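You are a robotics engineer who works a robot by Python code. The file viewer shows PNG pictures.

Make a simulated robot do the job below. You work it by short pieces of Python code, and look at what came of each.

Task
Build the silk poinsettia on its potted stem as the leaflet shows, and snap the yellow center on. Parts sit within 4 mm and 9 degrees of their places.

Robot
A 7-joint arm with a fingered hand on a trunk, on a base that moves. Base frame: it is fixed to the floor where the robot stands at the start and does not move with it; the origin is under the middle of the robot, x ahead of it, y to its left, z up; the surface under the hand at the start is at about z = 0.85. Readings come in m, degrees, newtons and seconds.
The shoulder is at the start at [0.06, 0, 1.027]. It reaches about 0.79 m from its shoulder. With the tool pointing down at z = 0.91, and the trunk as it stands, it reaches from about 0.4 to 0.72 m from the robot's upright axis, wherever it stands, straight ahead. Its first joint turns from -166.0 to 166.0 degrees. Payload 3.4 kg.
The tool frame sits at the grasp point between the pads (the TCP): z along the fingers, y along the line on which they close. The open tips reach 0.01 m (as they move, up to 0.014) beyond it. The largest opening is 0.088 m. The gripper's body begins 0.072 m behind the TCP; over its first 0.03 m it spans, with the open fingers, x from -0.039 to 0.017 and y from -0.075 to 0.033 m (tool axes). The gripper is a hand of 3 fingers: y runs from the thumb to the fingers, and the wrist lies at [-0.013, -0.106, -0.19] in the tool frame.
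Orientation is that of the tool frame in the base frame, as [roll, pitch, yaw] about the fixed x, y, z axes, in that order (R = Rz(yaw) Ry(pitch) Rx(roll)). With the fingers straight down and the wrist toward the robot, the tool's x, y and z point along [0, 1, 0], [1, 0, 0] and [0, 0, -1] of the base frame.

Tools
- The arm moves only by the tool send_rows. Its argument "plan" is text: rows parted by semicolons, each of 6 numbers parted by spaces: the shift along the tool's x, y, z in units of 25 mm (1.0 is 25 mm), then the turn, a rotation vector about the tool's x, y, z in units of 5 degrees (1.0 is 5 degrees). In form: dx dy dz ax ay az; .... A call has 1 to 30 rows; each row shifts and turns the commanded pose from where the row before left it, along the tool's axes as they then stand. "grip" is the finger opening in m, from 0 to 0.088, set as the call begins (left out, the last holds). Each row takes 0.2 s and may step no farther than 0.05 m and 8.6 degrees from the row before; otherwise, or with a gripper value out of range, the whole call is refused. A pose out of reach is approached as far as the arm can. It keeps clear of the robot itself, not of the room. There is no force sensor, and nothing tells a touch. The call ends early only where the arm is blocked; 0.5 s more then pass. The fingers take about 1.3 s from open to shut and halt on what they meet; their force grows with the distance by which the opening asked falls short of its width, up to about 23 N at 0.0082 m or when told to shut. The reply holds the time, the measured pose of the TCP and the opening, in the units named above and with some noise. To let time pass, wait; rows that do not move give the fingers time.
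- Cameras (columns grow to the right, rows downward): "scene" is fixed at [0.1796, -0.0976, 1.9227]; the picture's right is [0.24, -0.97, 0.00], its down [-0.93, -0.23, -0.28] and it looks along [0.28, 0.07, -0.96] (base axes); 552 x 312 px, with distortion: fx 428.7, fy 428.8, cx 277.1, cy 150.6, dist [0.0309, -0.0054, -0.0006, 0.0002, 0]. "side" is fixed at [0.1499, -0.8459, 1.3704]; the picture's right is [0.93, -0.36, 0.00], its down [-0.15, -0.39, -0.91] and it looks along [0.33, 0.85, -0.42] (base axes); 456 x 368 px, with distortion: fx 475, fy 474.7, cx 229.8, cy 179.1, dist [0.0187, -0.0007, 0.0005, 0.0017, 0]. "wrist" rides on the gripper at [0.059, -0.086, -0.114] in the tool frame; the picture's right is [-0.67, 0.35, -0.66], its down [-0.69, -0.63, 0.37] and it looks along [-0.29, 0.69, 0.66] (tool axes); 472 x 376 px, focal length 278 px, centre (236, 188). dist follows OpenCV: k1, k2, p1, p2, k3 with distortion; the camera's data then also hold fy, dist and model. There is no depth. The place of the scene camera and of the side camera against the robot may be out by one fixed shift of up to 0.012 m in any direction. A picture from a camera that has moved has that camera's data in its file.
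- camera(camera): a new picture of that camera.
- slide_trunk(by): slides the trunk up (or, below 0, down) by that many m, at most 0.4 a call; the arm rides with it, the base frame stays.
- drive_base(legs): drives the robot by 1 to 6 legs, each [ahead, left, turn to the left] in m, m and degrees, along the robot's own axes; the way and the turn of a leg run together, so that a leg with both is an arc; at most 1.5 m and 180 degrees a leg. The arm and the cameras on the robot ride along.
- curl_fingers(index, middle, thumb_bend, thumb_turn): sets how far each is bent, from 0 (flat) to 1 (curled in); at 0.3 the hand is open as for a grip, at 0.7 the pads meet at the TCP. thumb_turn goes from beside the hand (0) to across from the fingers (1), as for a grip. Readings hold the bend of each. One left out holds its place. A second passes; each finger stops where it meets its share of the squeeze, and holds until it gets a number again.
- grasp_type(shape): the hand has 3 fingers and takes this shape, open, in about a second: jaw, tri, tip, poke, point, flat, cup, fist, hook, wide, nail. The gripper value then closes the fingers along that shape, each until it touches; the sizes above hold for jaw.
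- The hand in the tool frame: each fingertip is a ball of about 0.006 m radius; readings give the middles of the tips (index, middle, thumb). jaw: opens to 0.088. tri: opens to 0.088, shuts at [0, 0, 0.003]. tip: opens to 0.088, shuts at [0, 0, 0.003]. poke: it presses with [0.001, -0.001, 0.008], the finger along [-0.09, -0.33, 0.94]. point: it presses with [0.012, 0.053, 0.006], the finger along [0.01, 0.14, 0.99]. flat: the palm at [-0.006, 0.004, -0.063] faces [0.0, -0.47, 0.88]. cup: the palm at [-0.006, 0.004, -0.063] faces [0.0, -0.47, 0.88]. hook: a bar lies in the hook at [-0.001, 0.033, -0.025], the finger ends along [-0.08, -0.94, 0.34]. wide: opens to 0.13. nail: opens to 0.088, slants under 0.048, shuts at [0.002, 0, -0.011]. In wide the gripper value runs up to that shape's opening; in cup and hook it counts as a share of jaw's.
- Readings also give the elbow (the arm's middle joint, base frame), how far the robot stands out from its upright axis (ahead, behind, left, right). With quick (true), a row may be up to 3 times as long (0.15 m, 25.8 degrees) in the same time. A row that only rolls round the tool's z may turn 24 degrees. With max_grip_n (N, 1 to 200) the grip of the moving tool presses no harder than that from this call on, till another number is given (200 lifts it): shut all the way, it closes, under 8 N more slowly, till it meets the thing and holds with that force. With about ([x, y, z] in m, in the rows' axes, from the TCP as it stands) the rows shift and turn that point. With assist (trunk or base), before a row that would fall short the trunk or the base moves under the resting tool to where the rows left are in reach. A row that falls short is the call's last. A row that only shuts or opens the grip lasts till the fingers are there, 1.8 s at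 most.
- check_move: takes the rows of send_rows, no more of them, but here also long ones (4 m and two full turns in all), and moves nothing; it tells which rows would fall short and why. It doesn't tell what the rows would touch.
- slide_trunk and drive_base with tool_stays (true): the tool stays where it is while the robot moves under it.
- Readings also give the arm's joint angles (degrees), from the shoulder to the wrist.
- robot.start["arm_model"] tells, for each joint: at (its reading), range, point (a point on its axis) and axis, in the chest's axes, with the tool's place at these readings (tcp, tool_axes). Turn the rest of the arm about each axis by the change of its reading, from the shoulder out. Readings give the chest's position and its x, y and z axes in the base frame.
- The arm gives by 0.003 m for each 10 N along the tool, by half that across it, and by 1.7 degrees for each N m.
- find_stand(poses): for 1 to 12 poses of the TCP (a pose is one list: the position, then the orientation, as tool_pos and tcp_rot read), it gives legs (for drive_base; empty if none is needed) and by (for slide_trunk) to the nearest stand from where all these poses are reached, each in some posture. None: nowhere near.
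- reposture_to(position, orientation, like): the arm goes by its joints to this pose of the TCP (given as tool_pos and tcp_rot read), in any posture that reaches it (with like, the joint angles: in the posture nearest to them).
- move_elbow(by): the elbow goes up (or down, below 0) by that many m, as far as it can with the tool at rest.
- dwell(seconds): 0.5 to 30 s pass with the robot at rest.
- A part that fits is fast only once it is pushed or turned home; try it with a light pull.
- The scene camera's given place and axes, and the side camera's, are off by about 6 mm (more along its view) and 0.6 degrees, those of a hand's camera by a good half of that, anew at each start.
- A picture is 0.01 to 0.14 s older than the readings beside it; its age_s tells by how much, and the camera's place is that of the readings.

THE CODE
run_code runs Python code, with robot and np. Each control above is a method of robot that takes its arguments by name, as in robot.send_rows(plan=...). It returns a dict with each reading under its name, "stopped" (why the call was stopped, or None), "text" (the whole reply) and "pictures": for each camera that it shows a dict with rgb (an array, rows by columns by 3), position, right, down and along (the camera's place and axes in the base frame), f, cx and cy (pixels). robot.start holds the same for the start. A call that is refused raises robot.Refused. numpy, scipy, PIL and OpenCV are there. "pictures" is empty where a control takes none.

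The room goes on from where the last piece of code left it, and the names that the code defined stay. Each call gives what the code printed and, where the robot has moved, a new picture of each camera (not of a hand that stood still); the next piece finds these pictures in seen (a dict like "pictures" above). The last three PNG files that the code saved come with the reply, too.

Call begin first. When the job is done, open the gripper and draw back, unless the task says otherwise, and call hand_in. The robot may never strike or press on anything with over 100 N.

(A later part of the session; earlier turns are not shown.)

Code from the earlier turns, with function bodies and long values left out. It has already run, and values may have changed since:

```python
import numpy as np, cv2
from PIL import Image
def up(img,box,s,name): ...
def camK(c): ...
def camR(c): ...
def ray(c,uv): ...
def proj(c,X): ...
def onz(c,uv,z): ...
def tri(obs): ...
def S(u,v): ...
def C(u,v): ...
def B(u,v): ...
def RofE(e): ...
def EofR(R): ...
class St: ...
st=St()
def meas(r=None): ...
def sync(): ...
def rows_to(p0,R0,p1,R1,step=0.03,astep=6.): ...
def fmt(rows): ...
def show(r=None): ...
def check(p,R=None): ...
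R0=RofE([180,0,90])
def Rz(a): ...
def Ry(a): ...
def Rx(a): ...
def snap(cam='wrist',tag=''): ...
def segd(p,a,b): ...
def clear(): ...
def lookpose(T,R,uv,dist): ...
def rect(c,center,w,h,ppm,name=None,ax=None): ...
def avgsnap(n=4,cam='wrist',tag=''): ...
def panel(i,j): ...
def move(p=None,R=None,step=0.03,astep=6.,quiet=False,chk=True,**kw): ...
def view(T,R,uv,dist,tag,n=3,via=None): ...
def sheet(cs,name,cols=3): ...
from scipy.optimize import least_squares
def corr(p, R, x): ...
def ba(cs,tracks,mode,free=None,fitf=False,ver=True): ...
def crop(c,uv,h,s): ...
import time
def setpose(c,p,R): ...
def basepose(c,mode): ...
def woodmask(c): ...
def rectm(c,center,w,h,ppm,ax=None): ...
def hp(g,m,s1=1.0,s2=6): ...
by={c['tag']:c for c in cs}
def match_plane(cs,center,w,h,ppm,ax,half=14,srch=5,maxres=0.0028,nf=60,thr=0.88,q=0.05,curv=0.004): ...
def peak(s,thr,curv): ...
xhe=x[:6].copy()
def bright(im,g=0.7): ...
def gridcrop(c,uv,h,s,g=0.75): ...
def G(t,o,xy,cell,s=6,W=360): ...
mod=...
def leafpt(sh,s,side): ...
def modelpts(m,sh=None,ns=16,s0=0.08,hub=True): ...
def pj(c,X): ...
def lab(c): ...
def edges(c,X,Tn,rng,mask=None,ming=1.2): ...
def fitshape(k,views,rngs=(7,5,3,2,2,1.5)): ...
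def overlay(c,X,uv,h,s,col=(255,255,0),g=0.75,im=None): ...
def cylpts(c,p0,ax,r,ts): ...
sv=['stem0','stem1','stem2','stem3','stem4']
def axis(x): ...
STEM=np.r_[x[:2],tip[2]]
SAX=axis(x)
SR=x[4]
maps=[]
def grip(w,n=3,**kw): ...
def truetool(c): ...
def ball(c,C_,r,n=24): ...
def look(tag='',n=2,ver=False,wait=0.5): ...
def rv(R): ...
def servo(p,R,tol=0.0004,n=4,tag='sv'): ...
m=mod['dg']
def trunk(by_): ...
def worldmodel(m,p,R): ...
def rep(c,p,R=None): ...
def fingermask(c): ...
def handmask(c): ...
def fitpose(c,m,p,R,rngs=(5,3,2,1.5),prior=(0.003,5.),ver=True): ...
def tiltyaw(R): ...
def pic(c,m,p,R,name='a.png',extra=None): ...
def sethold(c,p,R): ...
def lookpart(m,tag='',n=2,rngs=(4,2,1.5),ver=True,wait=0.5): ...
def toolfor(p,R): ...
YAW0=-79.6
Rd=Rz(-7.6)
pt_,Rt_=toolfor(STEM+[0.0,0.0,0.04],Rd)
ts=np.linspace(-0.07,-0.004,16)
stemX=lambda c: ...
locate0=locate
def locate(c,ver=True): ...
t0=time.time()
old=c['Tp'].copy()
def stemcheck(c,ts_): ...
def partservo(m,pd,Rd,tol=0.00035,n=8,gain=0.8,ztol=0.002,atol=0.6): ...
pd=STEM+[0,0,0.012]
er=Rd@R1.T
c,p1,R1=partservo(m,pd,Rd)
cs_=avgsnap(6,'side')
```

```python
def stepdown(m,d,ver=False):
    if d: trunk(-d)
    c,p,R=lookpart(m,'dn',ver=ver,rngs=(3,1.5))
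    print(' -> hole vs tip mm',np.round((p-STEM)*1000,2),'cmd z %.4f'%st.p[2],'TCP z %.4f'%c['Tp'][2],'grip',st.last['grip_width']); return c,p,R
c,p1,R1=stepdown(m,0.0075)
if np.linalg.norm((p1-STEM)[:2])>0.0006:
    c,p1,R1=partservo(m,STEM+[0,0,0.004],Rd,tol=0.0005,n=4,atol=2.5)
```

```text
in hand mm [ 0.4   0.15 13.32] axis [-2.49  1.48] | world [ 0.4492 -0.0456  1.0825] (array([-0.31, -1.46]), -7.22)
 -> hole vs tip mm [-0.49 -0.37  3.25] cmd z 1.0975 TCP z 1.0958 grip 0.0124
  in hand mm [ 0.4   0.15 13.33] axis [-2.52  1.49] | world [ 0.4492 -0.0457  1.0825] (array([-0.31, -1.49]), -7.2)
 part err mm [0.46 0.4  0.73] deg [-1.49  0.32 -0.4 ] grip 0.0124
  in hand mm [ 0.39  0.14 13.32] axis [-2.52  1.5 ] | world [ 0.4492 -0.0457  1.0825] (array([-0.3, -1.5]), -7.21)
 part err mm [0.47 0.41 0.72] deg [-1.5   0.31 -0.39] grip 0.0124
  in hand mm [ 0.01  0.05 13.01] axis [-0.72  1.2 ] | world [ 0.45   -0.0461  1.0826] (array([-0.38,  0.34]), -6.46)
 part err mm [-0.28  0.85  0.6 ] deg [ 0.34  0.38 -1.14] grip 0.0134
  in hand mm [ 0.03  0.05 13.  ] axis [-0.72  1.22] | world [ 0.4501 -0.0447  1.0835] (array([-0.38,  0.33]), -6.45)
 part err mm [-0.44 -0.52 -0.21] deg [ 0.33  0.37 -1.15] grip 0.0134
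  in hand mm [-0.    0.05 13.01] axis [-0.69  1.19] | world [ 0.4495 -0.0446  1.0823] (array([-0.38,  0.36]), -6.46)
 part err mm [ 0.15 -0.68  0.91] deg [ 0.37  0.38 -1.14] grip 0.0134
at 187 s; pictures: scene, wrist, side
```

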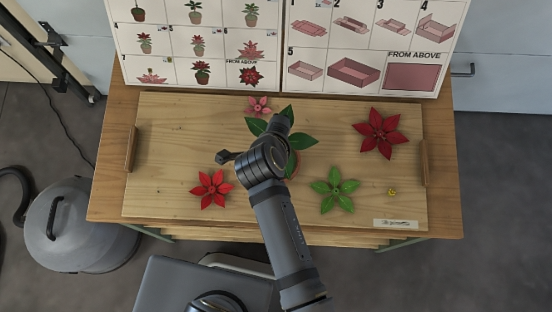

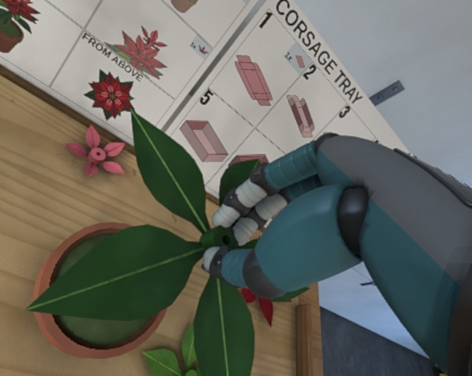

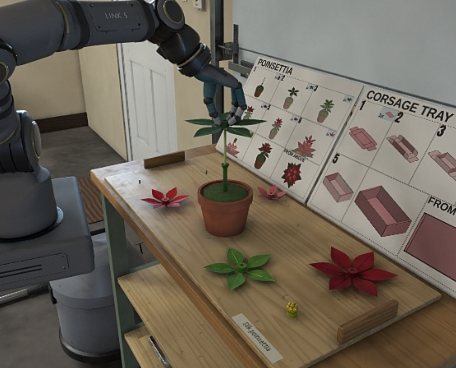

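```python
a=np.linspace(0,2*np.pi,60,endpoint=False);c60=np.c_[np.cos(a),np.sin(a),0*a];t60=np.c_[-np.sin(a),np.cos(a),0*a]
def rimX(x): return np.r_[x[:2],x[2]]+c60*x[3]
def rimedges(c,x,rng):
    X=rimX(x);q,nn,ok,g=edges(c,X,t60,rng,handmask(c))
    # want terracotta just inside and something else outside
    uv=pj(c,X);cen=pj(c,X.mean(0)[None])[0];o=(uv-cen)/np.linalg.norm(uv-cen,axis=1)[:,None]
    def col(P_): return cv2.remap(c['rgb'],P_[:,0].astype('f4')[None],P_[:,1].astype('f4')[None],cv2.INTER_LINEAR)[0].astype(float)+1
    i_,o_=col(q-2*o),col(q+2.5*o)
    far=((X-X.mean(0))[:,:2]@(X.mean(0)-c['position'])[:2])/x[3]/np.linalg.norm((X.mean(0)-c['position'])[:2])>-0.35
    return q,nn,ok&(i_[:,1]/i_[:,0]<0.66)&(i_[:,1]/i_[:,0]>0.4)&(o_[:,1]/o_[:,0]>0.72)&(o_[:,1]/o_[:,0]<0.95)&far
xr=np.r_[STEM[:2],0.945,0.054]
for rng in(6,3,2,1.5):
    E=[rimedges(by[t],xr,rng) for t in sv]
    s=least_squares(lambda x:np.concatenate([((pj(by[t],rimX(x))-q)*nn).sum(1)[ok] for t,(q,nn,ok) in zip(sv,E)]),xr,loss='cauchy',f_scale=0.4,x_scale=1e-3);xr=s.x
print(xr,len(s.fun),np.median(np.abs(s.fun)))
side0=avgsnap(6,'side')
def potshift(c=None):
    s1=avgsnap(3,'side'); out=[]
    for (x0,y0,x1,y1) in[(193,196,258,240)]:
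        g0=cv2.cvtColor(side0['rgb'],cv2.COLOR_RGB2LAB)[...,1].astype('f4');g1=cv2.cvtColor(s1['rgb'],cv2.COLOR_RGB2LAB)[...,1].astype('f4')
        r=cv2.matchTemplate(g1[y0-6:y1+6,x0-6:x1+6],g0[y0:y1,x0:x1],cv2.TM_CCOEFF_NORMED);d=peak(r,0.5,0)
        out.append(None if d is None else np.round((d-6)*2.0,2))
    if c is not None:
        q,nn,ok=rimedges(c,xr,2.5)
        if ok.sum()>6:
            s=least_squares(lambda d:np.r_[((pj(c,rimX(xr+np.r_[d,0,0]/1000))-q)*nn).sum(1)[ok],d*0.1],[0,0],loss='cauchy',f_scale=0.4); out+=[ok.sum(),np.round(s.x,2)]
    print('  pot shift mm (side; wrist)',out)
potshift(c)
c,p1,R1=partservo(m,STEM+[0,0,0.0035],Rd,tol=0.0005,n=3,atol=2.5,gain=0.6)
c,p1,R1=stepdown(m,0.003); potshift(c)
c,p1,R1=stepdown(m,0.002); potshift(c)
pic(c,m,p1,R1)
```

```text
[ 0.45   -0.0453  0.9445  0.0567] 170 0.09490823046258726
  pot shift mm (side; wrist) [array([-0.01, -0.02]), np.int64(19), array([-0.22,  0.2 ])]
  in hand mm [ 0.    0.07 13.03] axis [-0.69  1.17] | world [ 0.4495 -0.0446  1.0823] (array([-0.41,  0.37]), -6.46)
 part err mm [ 0.14 -0.67  0.48] deg [ 0.37  0.41 -1.14] grip 0.0134
  in hand mm [ 0.18  0.07 13.05] axis [-1.41  1.44] | world [ 0.4492 -0.0452  1.0821] (array([-0.23, -0.39]), -7.09)
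 part err mm [ 0.49 -0.1   0.66] deg [-0.39  0.23 -0.51] grip 0.0134
  in hand mm [ 0.72 -0.08 13.14] axis [-2.63  2.3 ] | world [ 0.449  -0.0451  1.0794] (array([ 0.49, -1.7 ]), -9.06)
 -> hole vs tip mm [-0.63  0.17  0.13] cmd z 1.0945 TCP z 1.0925 grip 0.0135
  pot shift mm (side; wrist) [array([-0.02, -0.04]), np.int64(18), array([-0.26,  0.25])]
  in hand mm [ 0.5   0.   13.34] axis [-2.22  0.88] | world [ 0.4495 -0.0449  1.0771] (array([-0.9 , -1.14]), -7.65)
 -> hole vs tip mm [-0.18  0.35 -2.16] cmd z 1.0925 TCP z 1.0904 grip 0.0118
  pot shift mm (side; wrist) [array([-0.07, -0.06]), np.int64(18), array([-0.29,  0.22])]
at 190 s; pictures: scene, wrist, side, a.png
```

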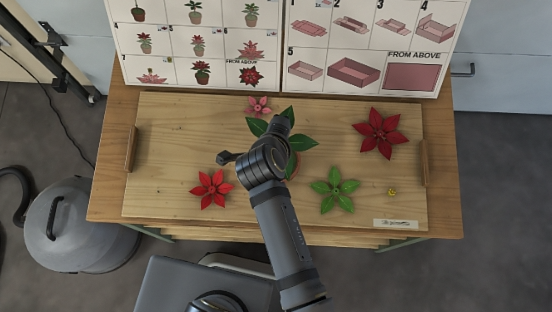

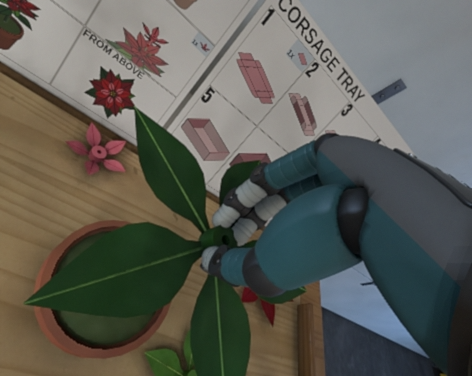

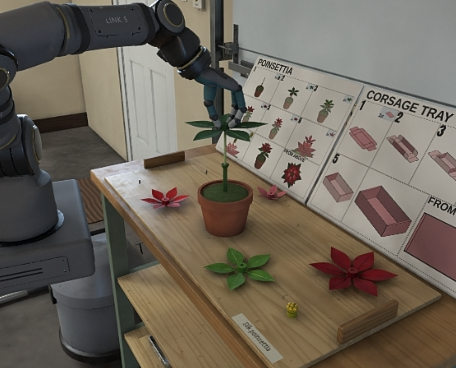

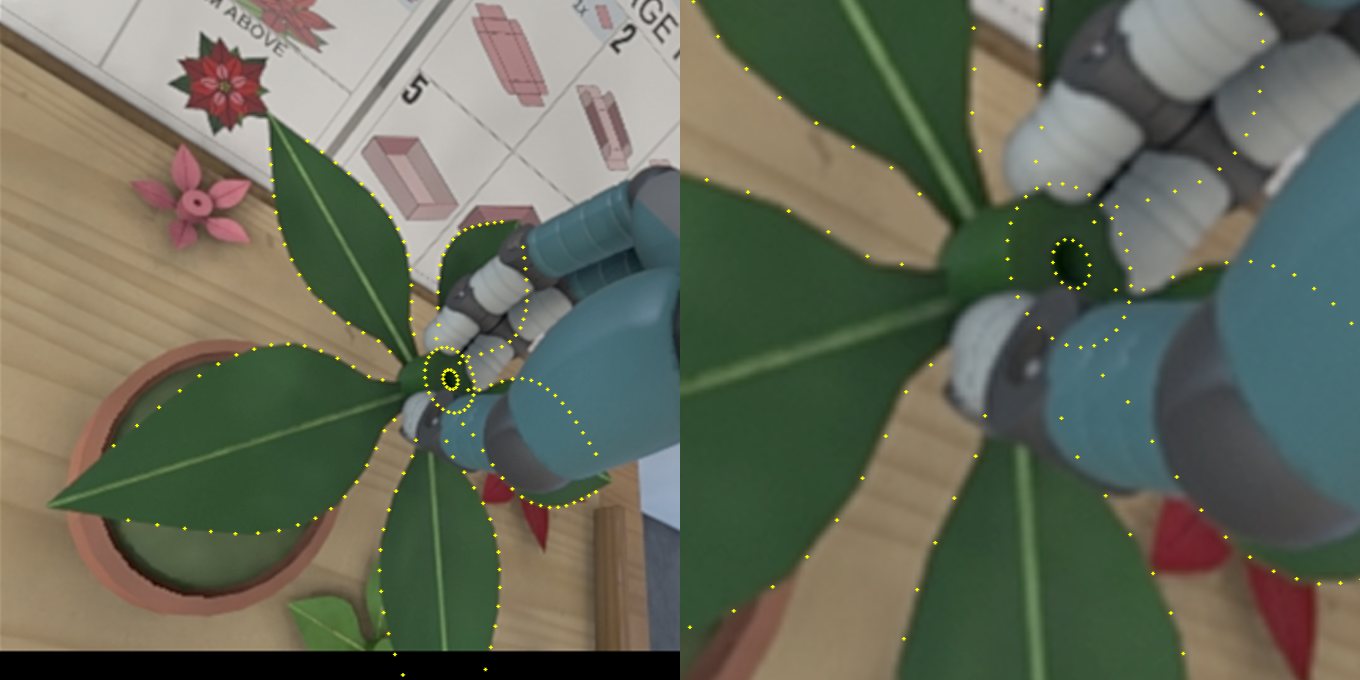

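```python
for d in [0.003,0.004,0.006,0.008]:
    c,p1,R1=stepdown(m,d); potshift(c)
    if st.hp[2]<0.0118 or np.linalg.norm((p1-STEM)[:2])>0.0012: print('halt'); break
pic(c,m,p1,R1,extra=stemX(c))
```

```text
in hand mm [ 0.5   0.06 13.38] axis [-2.23  0.72] | world [ 0.4496 -0.0451  1.0737] (array([-1.03, -1.11]), -7.65)
 -> hole vs tip mm [-0.07  0.19 -5.59] cmd z 1.0895 TCP z 1.0870 grip 0.0117
  pot shift mm (side; wrist) [array([-0.03, -0.04]), np.int64(19), array([-0.22,  0.21])]
  in hand mm [ 0.8  -0.04 13.09] axis [-3.06  2.18] | world [ 0.4498 -0.0451  1.07  ] (array([ 0.34, -2.09]), -6.49)
 -> hole vs tip mm [ 0.1   0.17 -9.26] cmd z 1.0855 TCP z 1.0831 grip 0.0131
  pot shift mm (side; wrist) [array([-0.03, -0.05]), np.int64(19), array([-0.21,  0.24])]
  in hand mm [ 0.82 -0.05 13.04] axis [-2.97  2.35] | world [ 0.4492 -0.0449  1.0646] (array([ 0.52, -2.03]), -6.74)
 -> hole vs tip mm [ -0.51   0.42 -14.68] cmd z 1.0795 TCP z 1.0776 grip 0.0132
  pot shift mm (side; wrist) [array([-0.04, -0.03]), np.int64(21), array([-0.22,  0.24])]
  in hand mm [ 0.55 -0.09 12.97] axis [-2.41  2.1 ] | world [ 0.4495 -0.0451  1.0564] (array([ 0.32, -1.44]), -7.98)
 -> hole vs tip mm [ -0.18   0.15 -22.84] cmd z 1.0715 TCP z 1.0694 grip 0.0135
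  pot shift mm (side; wrist) [array([-0.08, -0.05]), np.int64(23), array([-0.25,  0.27])]
at 196 s; pictures: scene, wrist, side, a.png
```

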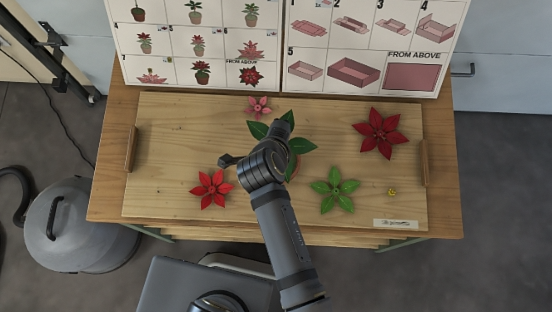

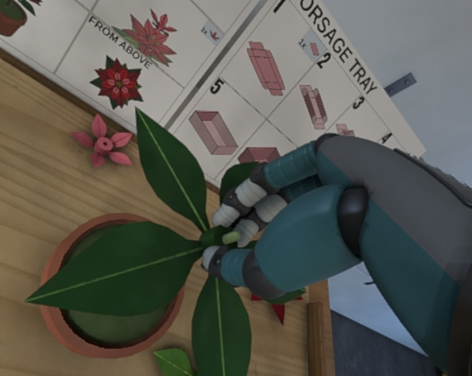

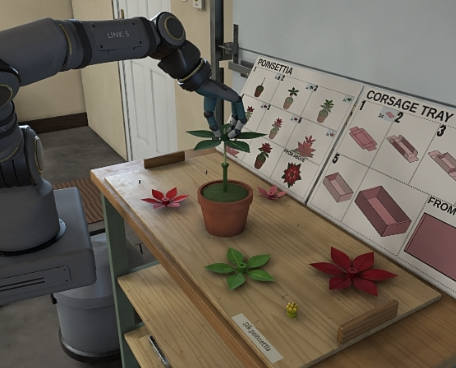

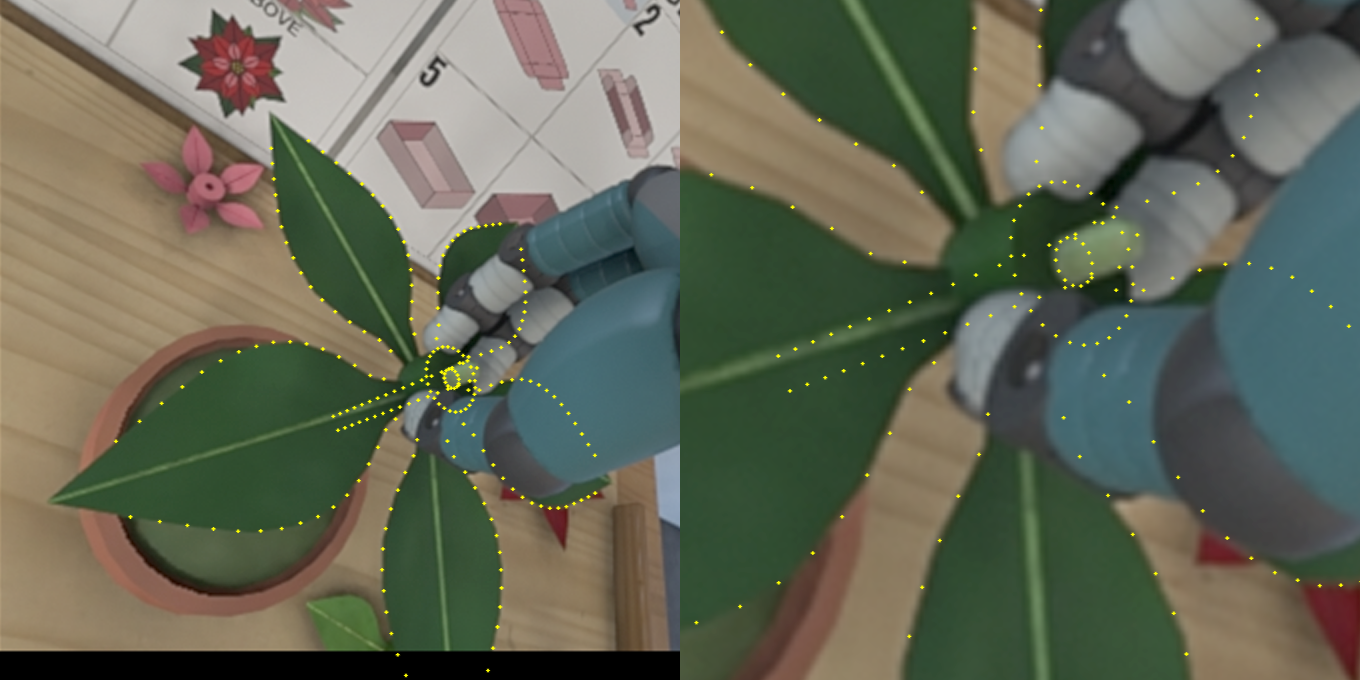

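```python
for d in [0.012,0.014,0.014]:
    c,p1,R1=stepdown(m,d); potshift(c)
    if st.hp[2]<0.0118 or np.linalg.norm((p1-STEM)[:2])>0.0012: print('halt'); break
cs_=avgsnap(6,'side'); Image.fromarray(bright(crop(cs_,(225,140),45,10))).save('b.png')
```

```text
in hand mm [ 0.54 -0.09 12.94] axis [-2.13  1.93] | world [ 0.4497 -0.0453  1.0445] (array([ 0.22, -1.12]), -8.1)
 -> hole vs tip mm [  0.    -0.06 -34.76] cmd z 1.0595 TCP z 1.0574 grip 0.0139
  pot shift mm (side; wrist) [array([-0.06, -0.04]), np.int64(27), array([-0.14,  0.19])]
  in hand mm [ 0.39 -0.4  12.69] axis [-2.08  2.53] | world [ 0.4493 -0.0448  1.0304] (array([ 0.8 , -1.14]), -5.69)
 -> hole vs tip mm [ -0.38   0.42 -48.81] cmd z 1.0455 TCP z 1.0431 grip 0.0145
  pot shift mm (side; wrist) [array([-0.1 , -0.05]), np.int64(26), array([-0.18,  0.2 ])]
  in hand mm [ 0.62 -0.26 12.68] axis [-2.08  2.66] | world [ 0.4496 -0.0448  1.0168] (array([ 0.94, -1.15]), -7.41)
 -> hole vs tip mm [ -0.1    0.46 -62.44] cmd z 1.0315 TCP z 1.0295 grip 0.0146
  pot shift mm (side; wrist) [array([-0.09, -0.04]), np.int64(12), array([-0.05,  0.01])]
at 200 s; pictures: scene, wrist, side, b.png
```

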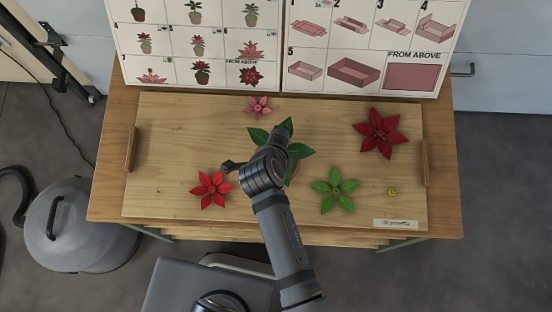

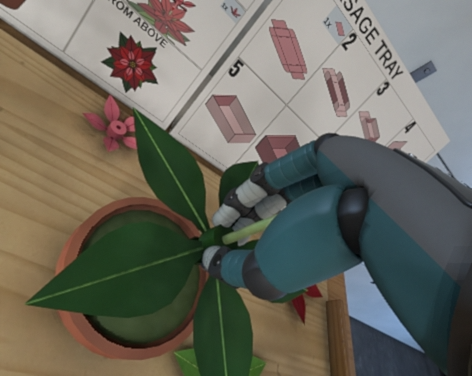

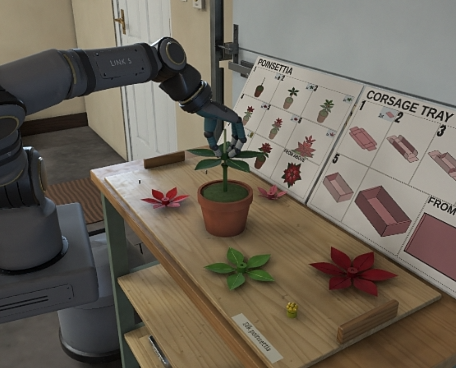

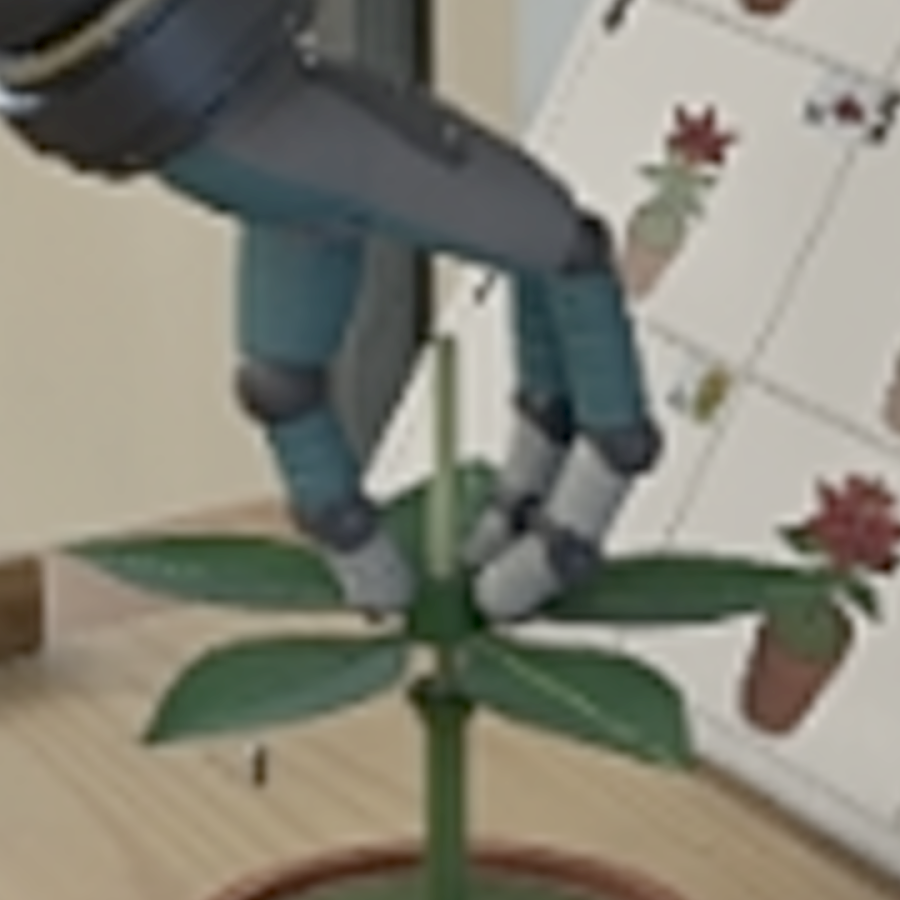

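```python
for d in [0.009,0.003,0.0015]:
    c,p1,R1=stepdown(m,d); potshift(c)
    if st.hp[2]<0.0118 or np.linalg.norm((p1-STEM)[:2])>0.0012: print('halt'); break
cs_=avgsnap(6,'side'); Image.fromarray(bright(crop(cs_,(225,140),45,10))).save('b.png')
```

```text
in hand mm [ 0.48 -0.25 12.97] axis [-1.9   1.82] | world [ 0.4492 -0.0449  1.008 ] (array([ 0.15, -0.88]), -6.55)
 -> hole vs tip mm [ -0.47   0.33 -71.27] cmd z 1.0225 TCP z 1.0210 grip 0.0142
  pot shift mm (side; wrist) [array([-0.07, -0.01]), np.int64(10), array([-0.16,  0.15])]
  in hand mm [ 0.35 -0.31 12.9 ] axis [-1.37  1.67] | world [ 0.4495 -0.0448  1.0052] (array([ 0.02, -0.34]), -6.5)
 -> hole vs tip mm [ -0.16   0.52 -74.06] cmd z 1.0195 TCP z 1.0181 grip 0.0141
  pot shift mm (side; wrist) [array([-0.09, -0.01]), np.int64(9), array([-0.12,  0.05])]
  in hand mm [ 0.39 -0.22 12.78] axis [-1.29  1.71] | world [ 0.4493 -0.0451  1.0052] (array([ 0.02, -0.3 ]), -6.49)
 -> hole vs tip mm [ -0.39   0.17 -74.04] cmd z 1.0180 TCP z 1.0180 grip 0.0141
  pot shift mm (side; wrist) [array([-0.12, -0.02]), np.int64(9), array([-0.09,  0.05])]
at 203 s; pictures: scene, wrist, side, b.png
```

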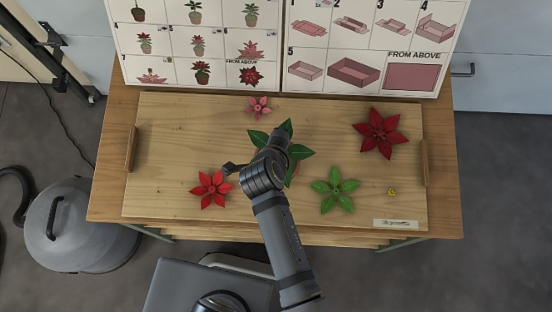

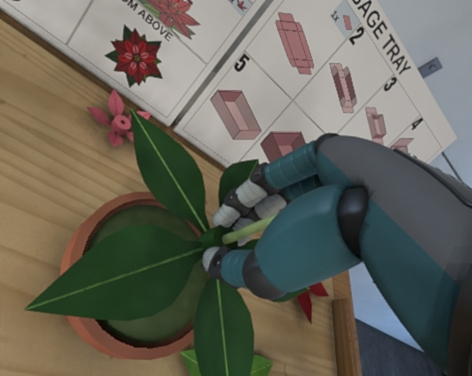

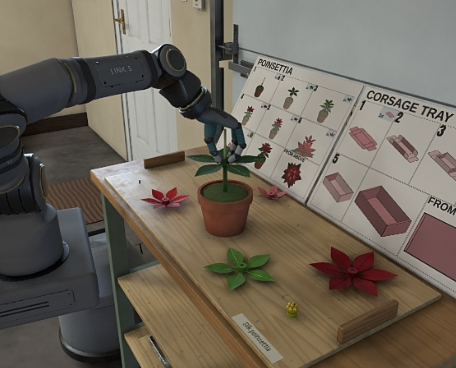

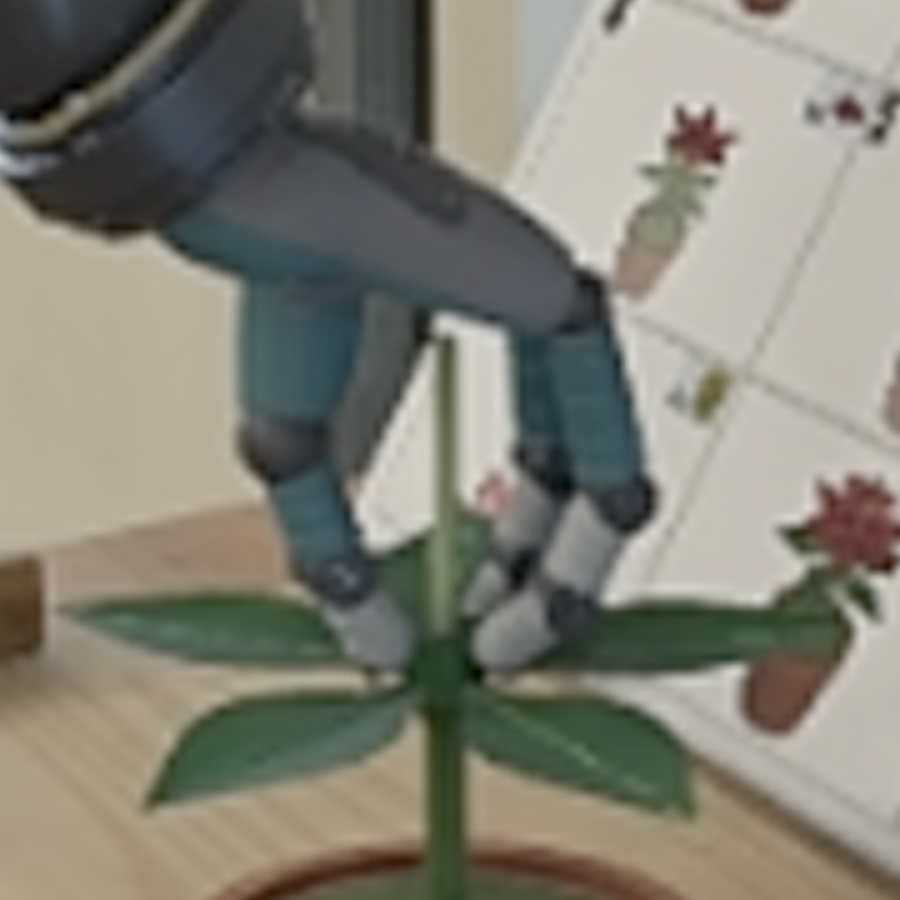

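```python
placed={}
trunk(0.001)
grip(0.024,5); c=look(); p1,R1=fitpose(c,m,p1,R1,rngs=(4,2,1.5)); print(p1,tiltyaw(R1))
trunk(0.012); c=look(); p1,R1=fitpose(c,m,p1,R1,rngs=(4,2,1.5)); print(p1,tiltyaw(R1))
trunk(0.075); c=look(); p1,R1=fitpose(c,m,p1,R1,rngs=(4,2,1.5)); print(p1,tiltyaw(R1)); potshift(c)
placed['dg']=(p1,R1)
pic(c,m,p1,R1,extra=stemX(c)); print(st.last['trunk travel left (down, up)'],c['Tp'])
```

```text
grip 0.024 -> 0.0231 [0.6, 0.61, 0.59, 1.0] [[0.007, 0.0172, 0.0027], [-0.0068, 0.0163, 0.003], [0.0006, -0.0179, 0.0015]] None
  fit n 135 med px 0.20 dx [-0.03 -0.04  0.    0.03 -0.76 -0.4 ] sd [0.08 0.06 0.11 0.13 0.13 0.05]
[ 0.4494 -0.0451  1.0052] (array([-0.75, -0.32]), -6.89)
  fit n 155 med px 0.19 dx [ 0.21 -0.04 -0.13 -0.05  1.07  0.01] sd [0.09 0.07 0.12 0.13 0.14 0.05]
[ 0.4494 -0.0452  1.0051] (array([ 0.33, -0.27]), -6.88)
  fit n 214 med px 0.15 dx [ 0.2  -0.25 -0.32 -0.06 -0.1   0.08] sd [0.07 0.06 0.18 0.13 0.13 0.04]
[ 0.4496 -0.0454  1.0048] (array([ 0.23, -0.21]), -6.8)
  pot shift mm (side; wrist) [array([0.02, 0.06])]
[-0.568, 0.022] [ 0.4493 -0.0455  1.1038]
at 210 s; pictures: scene, wrist, side, a.png
```

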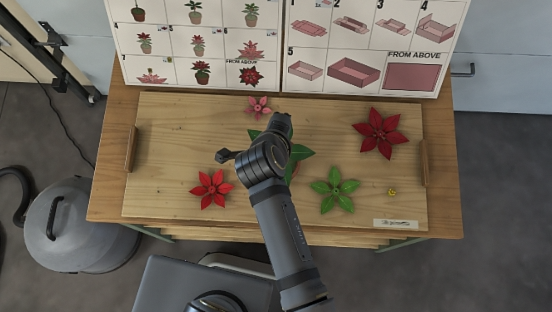

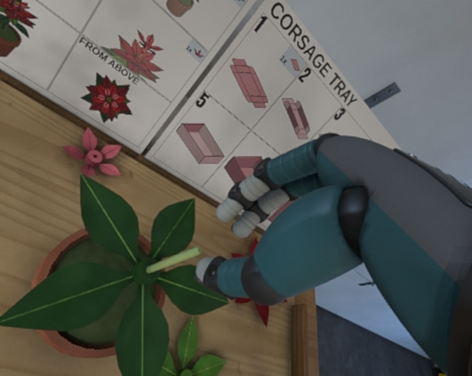

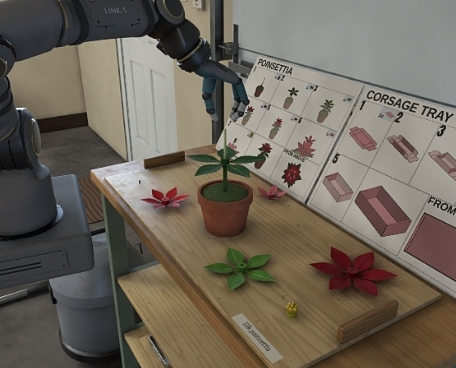

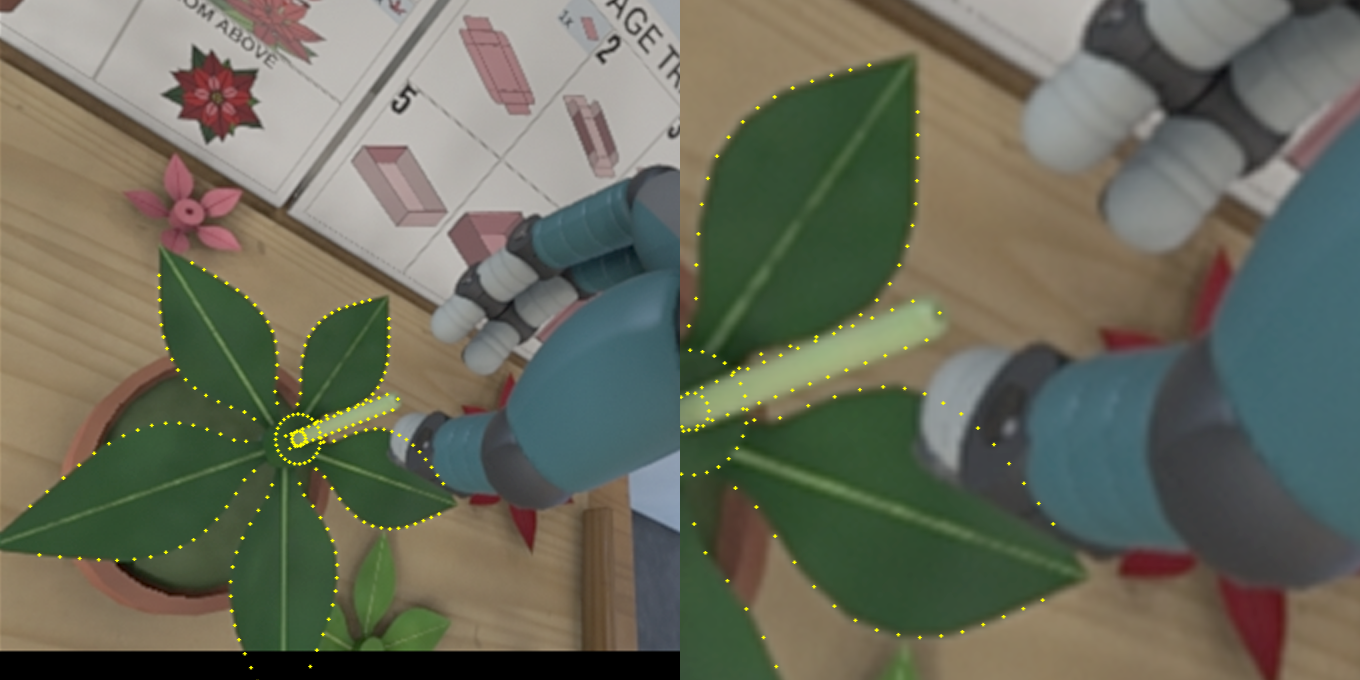

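```python
def trunkto(left_up):
    d=st.last['trunk travel left (down, up)'][1]-left_up
    if abs(d)>0.003: trunk(d)
def grasppose(m,psi,h=0.0128):
    Rg=Rz(psi)@R0; return m['p']+[0,0,h],Rg
m=mod['lg']; pg,Rg=grasppose(m,m['yaw'])
move(st.p+[0,0,0.02],quiet=True)
move([0.42,-0.225,1.12],Rg); clear()
trunkto(0.08)
move([0.42,-0.225,0.95],Rg); clear()
move(pg+[0,0,0.03],Rg,grip=0.024); clear()
c=servo(pg+[0,0,0.02],Rg,tol=0.0006,n=5)
p1,R1=fitpose(c,m,m['p'],Rz(m['yaw'])); print((p1-m['p'])*1000,tiltyaw(R1)); pic(c,m,p1,R1); show()
```

```text
err mm [ 0.2  1.9 -2.3] deg [-0.    0.   -0.12] pos [0.4202, -0.2231, 1.1177] rot [-180.0, 0.0, 105.2] grip 0.023 stopped None q [102.7, 72.4, 114.6, 97.5, -60.2, 74.6, -12.0]
wrist [ 0.3213 -0.2634  1.3077] elbow [ 0.0391 -0.2449  1.1871] forearm-stem 0.341 hand-stem 0.210
err mm [ 1.3  4.2 -2.2] deg [-0.1  -0.03 -0.22] pos [0.4213, -0.2208, 0.9478] rot [-180.0, 0.1, 105.1] grip 0.023 stopped None q [107.4, 81.3, 102.7, 110.5, -70.5, 62.3, -11.2]
wrist [ 0.3223 -0.2606  1.1378] elbow [ 0.0144 -0.2551  1.0837] forearm-stem 0.257 hand-stem 0.188
err mm [ 2.1  6.  -1.1] deg [-0.12  0.07 -0.22] pos [0.4251, -0.1967, 0.9013] rot [-179.9, 0.1, 105.1] grip 0.023 stopped None q [107.4, 82.7, 96.7, 116.7, -76.7, 55.9, -6.3]
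wrist [ 0.3264 -0.2365  1.0915] elbow [ 0.014  -0.2549  1.0695] forearm-stem 0.228 hand-stem 0.185
 servo err mm [-2.09 -6.09 -8.09] deg [-0.06 -0.05  0.25]
 servo err mm [-0.86  0.92 -0.26] deg [-0.04 -0.05  0.26]
 servo err mm [-0.28  1.08 -0.15] deg [-0.07 -0.01 -0.24]
 servo err mm [0.51 0.32 0.99] deg [-0.06 -0.01 -0.26]
 servo err mm [-0.22  0.21 -0.6 ] deg [-0.06  0.02  0.24]
  fit n 175 med px 0.10 dx [-0.21 -0.07  0.34  0.01  0.    0.01] sd [0.09 0.04 0.13 0.1  0.17 0.04]
[-0.2056 -0.0721  0.3409] (array([ 0.  , -0.01]), 15.34)
pos [0.4225, -0.2025, 0.893] rot [180.0, 0.0, 105.2] grip 0.023 stopped None q [108.0, 83.3, 95.6, 116.3, -76.9, 55.3, -7.8]
at 221 s; pictures: scene, wrist, side, a.png
```

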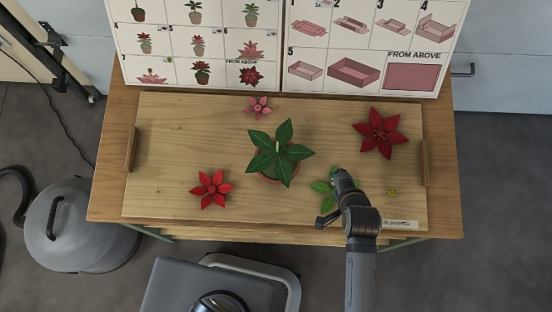

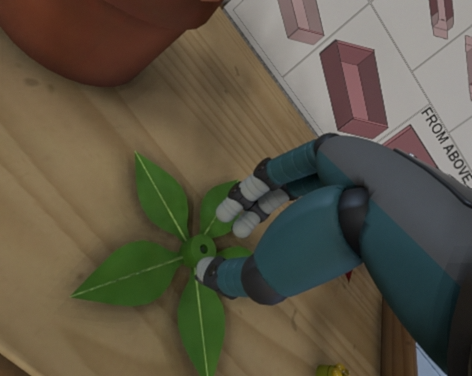

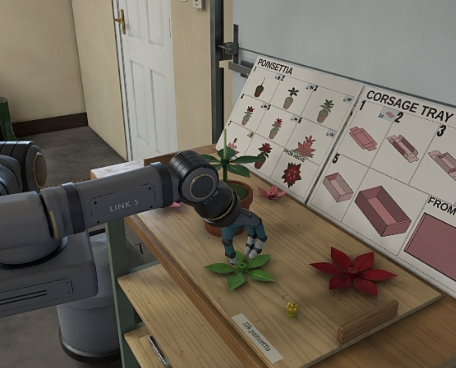

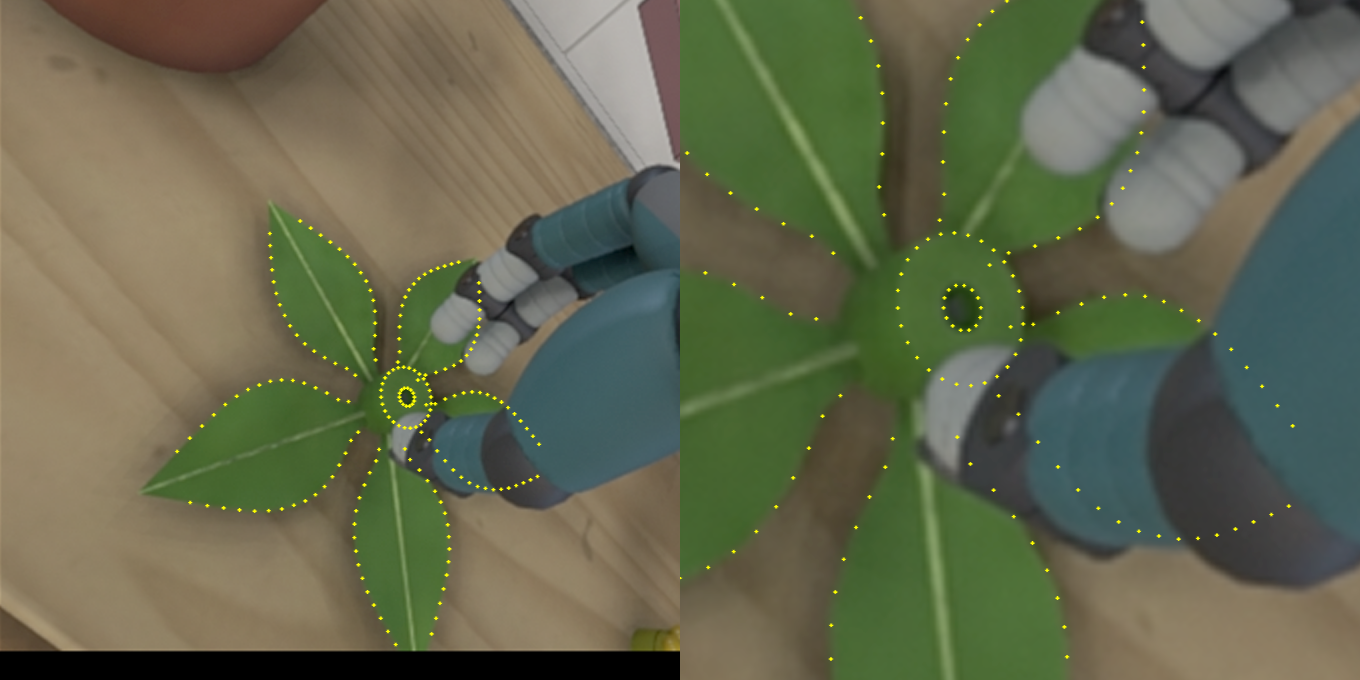

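```python
def descend_to(pg,first=0.004):
    c=look(); trunk(pg[2]+first-c['Tp'][2]); c=look(); rep(c,pg)
    trunk(pg[2]-c['Tp'][2]); c=look(); rep(c,pg); return c
c=descend_to(pg)
def closelift(m,f=6):
    grip(0.0,6,max_grip_n=f); c=look(); rep(c,pg); p1,R1=fitpose(c,m,m['p'],Rz(m['yaw'])); sethold(c,p1,R1)
    trunk(0.008); c,p1,R1=lookpart(m,ver=False)
    if p1[2]<m['p'][2]+0.004: print('not lifted'); return c,p1,R1
    trunk(0.02); c,p1,R1=lookpart(m); return c,p1,R1
if abs(c['Tp'][2]-pg[2])<0.0015:
    c,p1,R1=closelift(m); pic(c,m,p1,R1)
```

```text
TCP-err mm [ 0.16 -0.2   3.97] cmd z 5.94 rot [ 0.18  0.06 -0.24] tips [[7.0, 17.0, 3.6], [-6.9, 17.0, 2.8], [-0.1, -18.0, 3.0]]
  TCP-err mm [0.33 0.17 2.  ] cmd z 1.97 rot [ 0.19 -0.11 -0.28] tips [[6.7, 18.1, 3.3], [-6.9, 17.0, 2.8], [-0.2, -17.7, 1.9]]
at 224 s; pictures: scene, wrist, side
```

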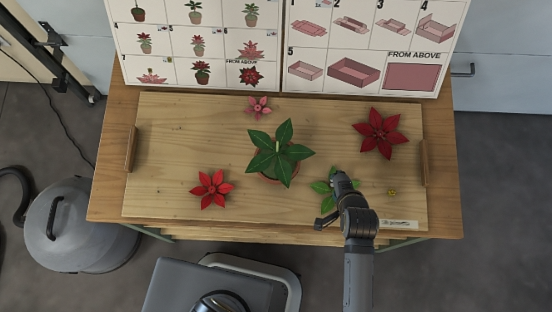

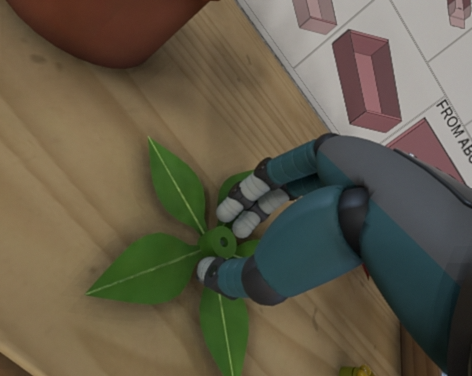

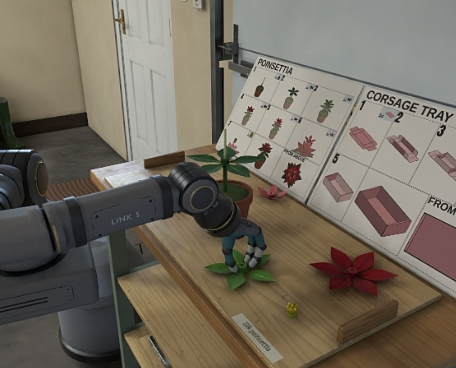

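```python
c,p1,R1=closelift(m); pic(c,m,p1,R1); print(st.last['grip_width'])
```

```text
grip 0.0 -> 0.0128 [0.66, 0.67, 0.63, 1.0] [[0.0079, 0.0085, 0.0034], [-0.008, 0.0096, 0.0029], [0.0003, -0.0126, 0.002]] None
  TCP-err mm [ 0.43 -0.01  1.12] cmd z 1.97 rot [ 0.19 -0.08 -0.27] tips [[7.9, 8.5, 3.4], [-8.0, 9.6, 2.9], [0.3, -12.6, 2.0]]
  fit n 120 med px 0.10 dx [-0.07 -0.36  0.45 -0.65  0.96  2.7 ] sd [0.1  0.04 0.11 0.09 0.19 0.06]
  in hand mm [-0.29 -0.8  13.47] axis [0.46 1.25] | world [ 0.4228 -0.2032  0.8601] (array([0.94, 0.68]), 18.02)
  in hand mm [-0.36 -0.77 13.71] axis [0.5  1.79] | world [ 0.4226 -0.2035  0.8665] (array([1.59, 0.87]), 17.96)
loc n [196, 107] dx [-0.58  0.23 -0.04 -0.05 -0.   -0.06] med 0.40 sd [0.1  0.11 0.1  0.02 0.02 0.01]
  fit n 36 med px 0.38 dx [ 0.1  -0.16 -0.81 -0.19  2.12 -0.29] sd [0.25 0.12 0.34 0.3  0.44 0.14]
  in hand mm [-0.47 -1.08 14.5 ] axis [0.12 3.88] | world [ 0.4221 -0.2038  0.8856] (array([3.7 , 1.05]), 17.71)
0.0
at 229 s; pictures: scene, wrist, side, a.png
```

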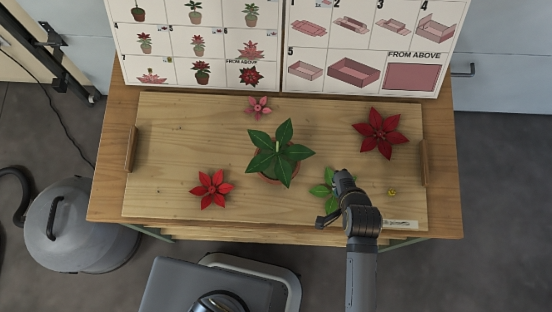

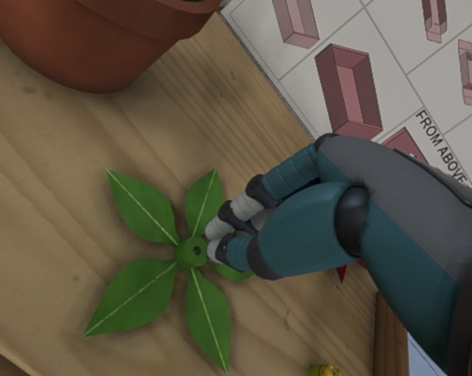

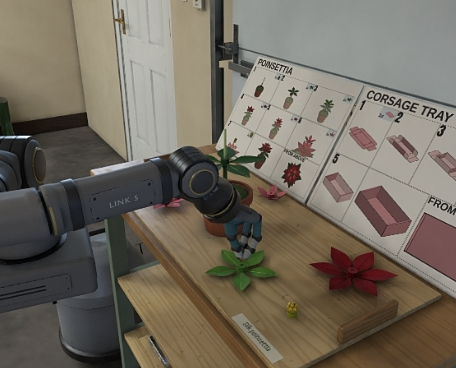

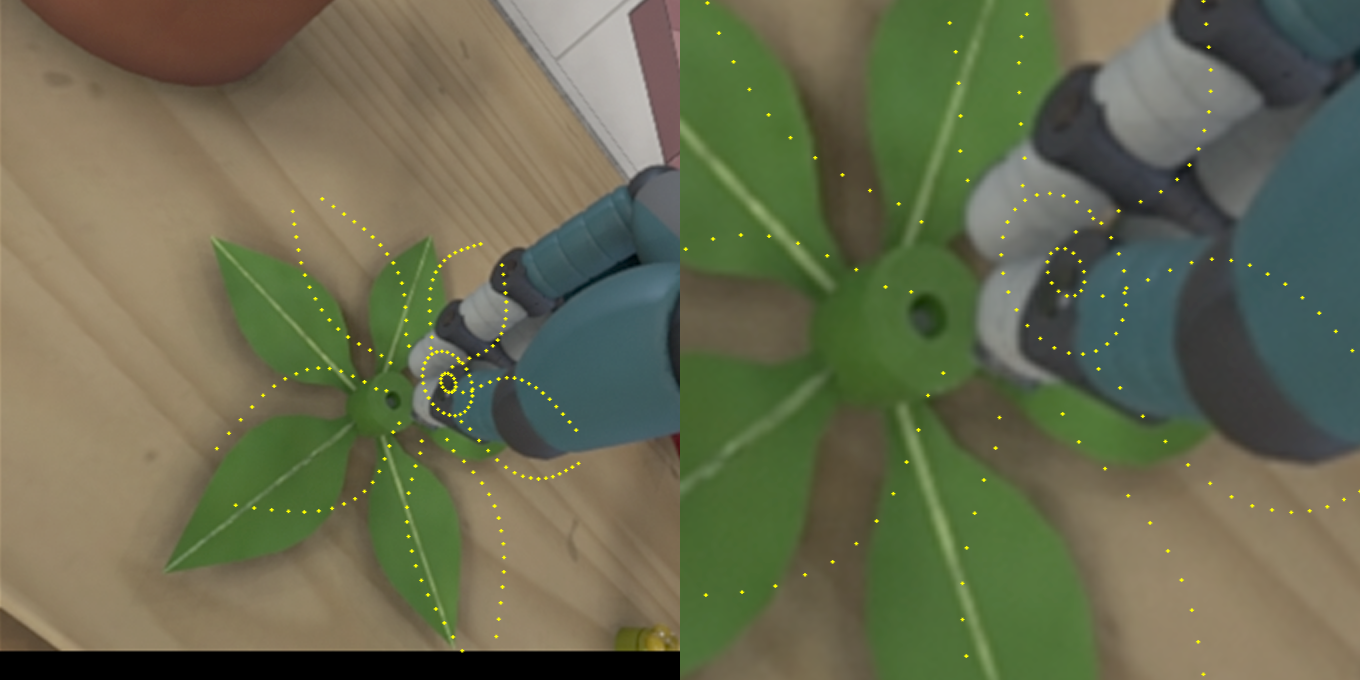

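```python
move(st.p+[0,0,0.02],quiet=True,grip=0.024)
st.last=robot.move_elbow(by=0.12); show(); clear()
def refind(m,c,p=None,span=None):
    p=m['p'] if p is None else p; X0,T0,kind=modelpts(m); best=[]
    for yw in np.arange(0,360/m['n'],2.):
        R=Rz(yw); q,nn,ok,g=edges(c,X0@R.T+p,T0@R.T,1.5,handmask(c)); best.append(((np.minimum(g,8)*ok)[kind>=0].sum(),yw))
    yw=max(best)[1]; return fitpose(c,m,p,Rz(yw),rngs=(3,2,1.5))
c=look(ver=True); p1,R1=refind(m,c); print((p1-m['p'])*1000,tiltyaw(R1)); pic(c,m,p1,R1)
```

```text
pos [0.4213, -0.203, 0.9203] rot [180.0, 0.1, 105.1] grip 0.0237 stopped None q [108.6, 53.1, 84.1, 115.8, -41.5, 35.5, -25.9]
wrist [ 0.3223 -0.2428  1.1103] elbow [ 0.0256 -0.2114  1.1959] forearm-stem 0.237 hand-stem 0.183
loc n [221, 110] dx [-0.24 -0.23 -0.   -0.09  0.04 -0.06] med 0.37 sd [0.11 0.12 0.1  0.02 0.02 0.01]
  fit n 217 med px 0.10 dx [-0.03  0.21  0.51  0.13  0.05  0.24] sd [0.09 0.04 0.15 0.11 0.12 0.05]
[-0.0348  0.2351  0.5068] (array([ 0.05, -0.13]), 30.24)
at 232 s; pictures: scene, wrist, side, a.png
```

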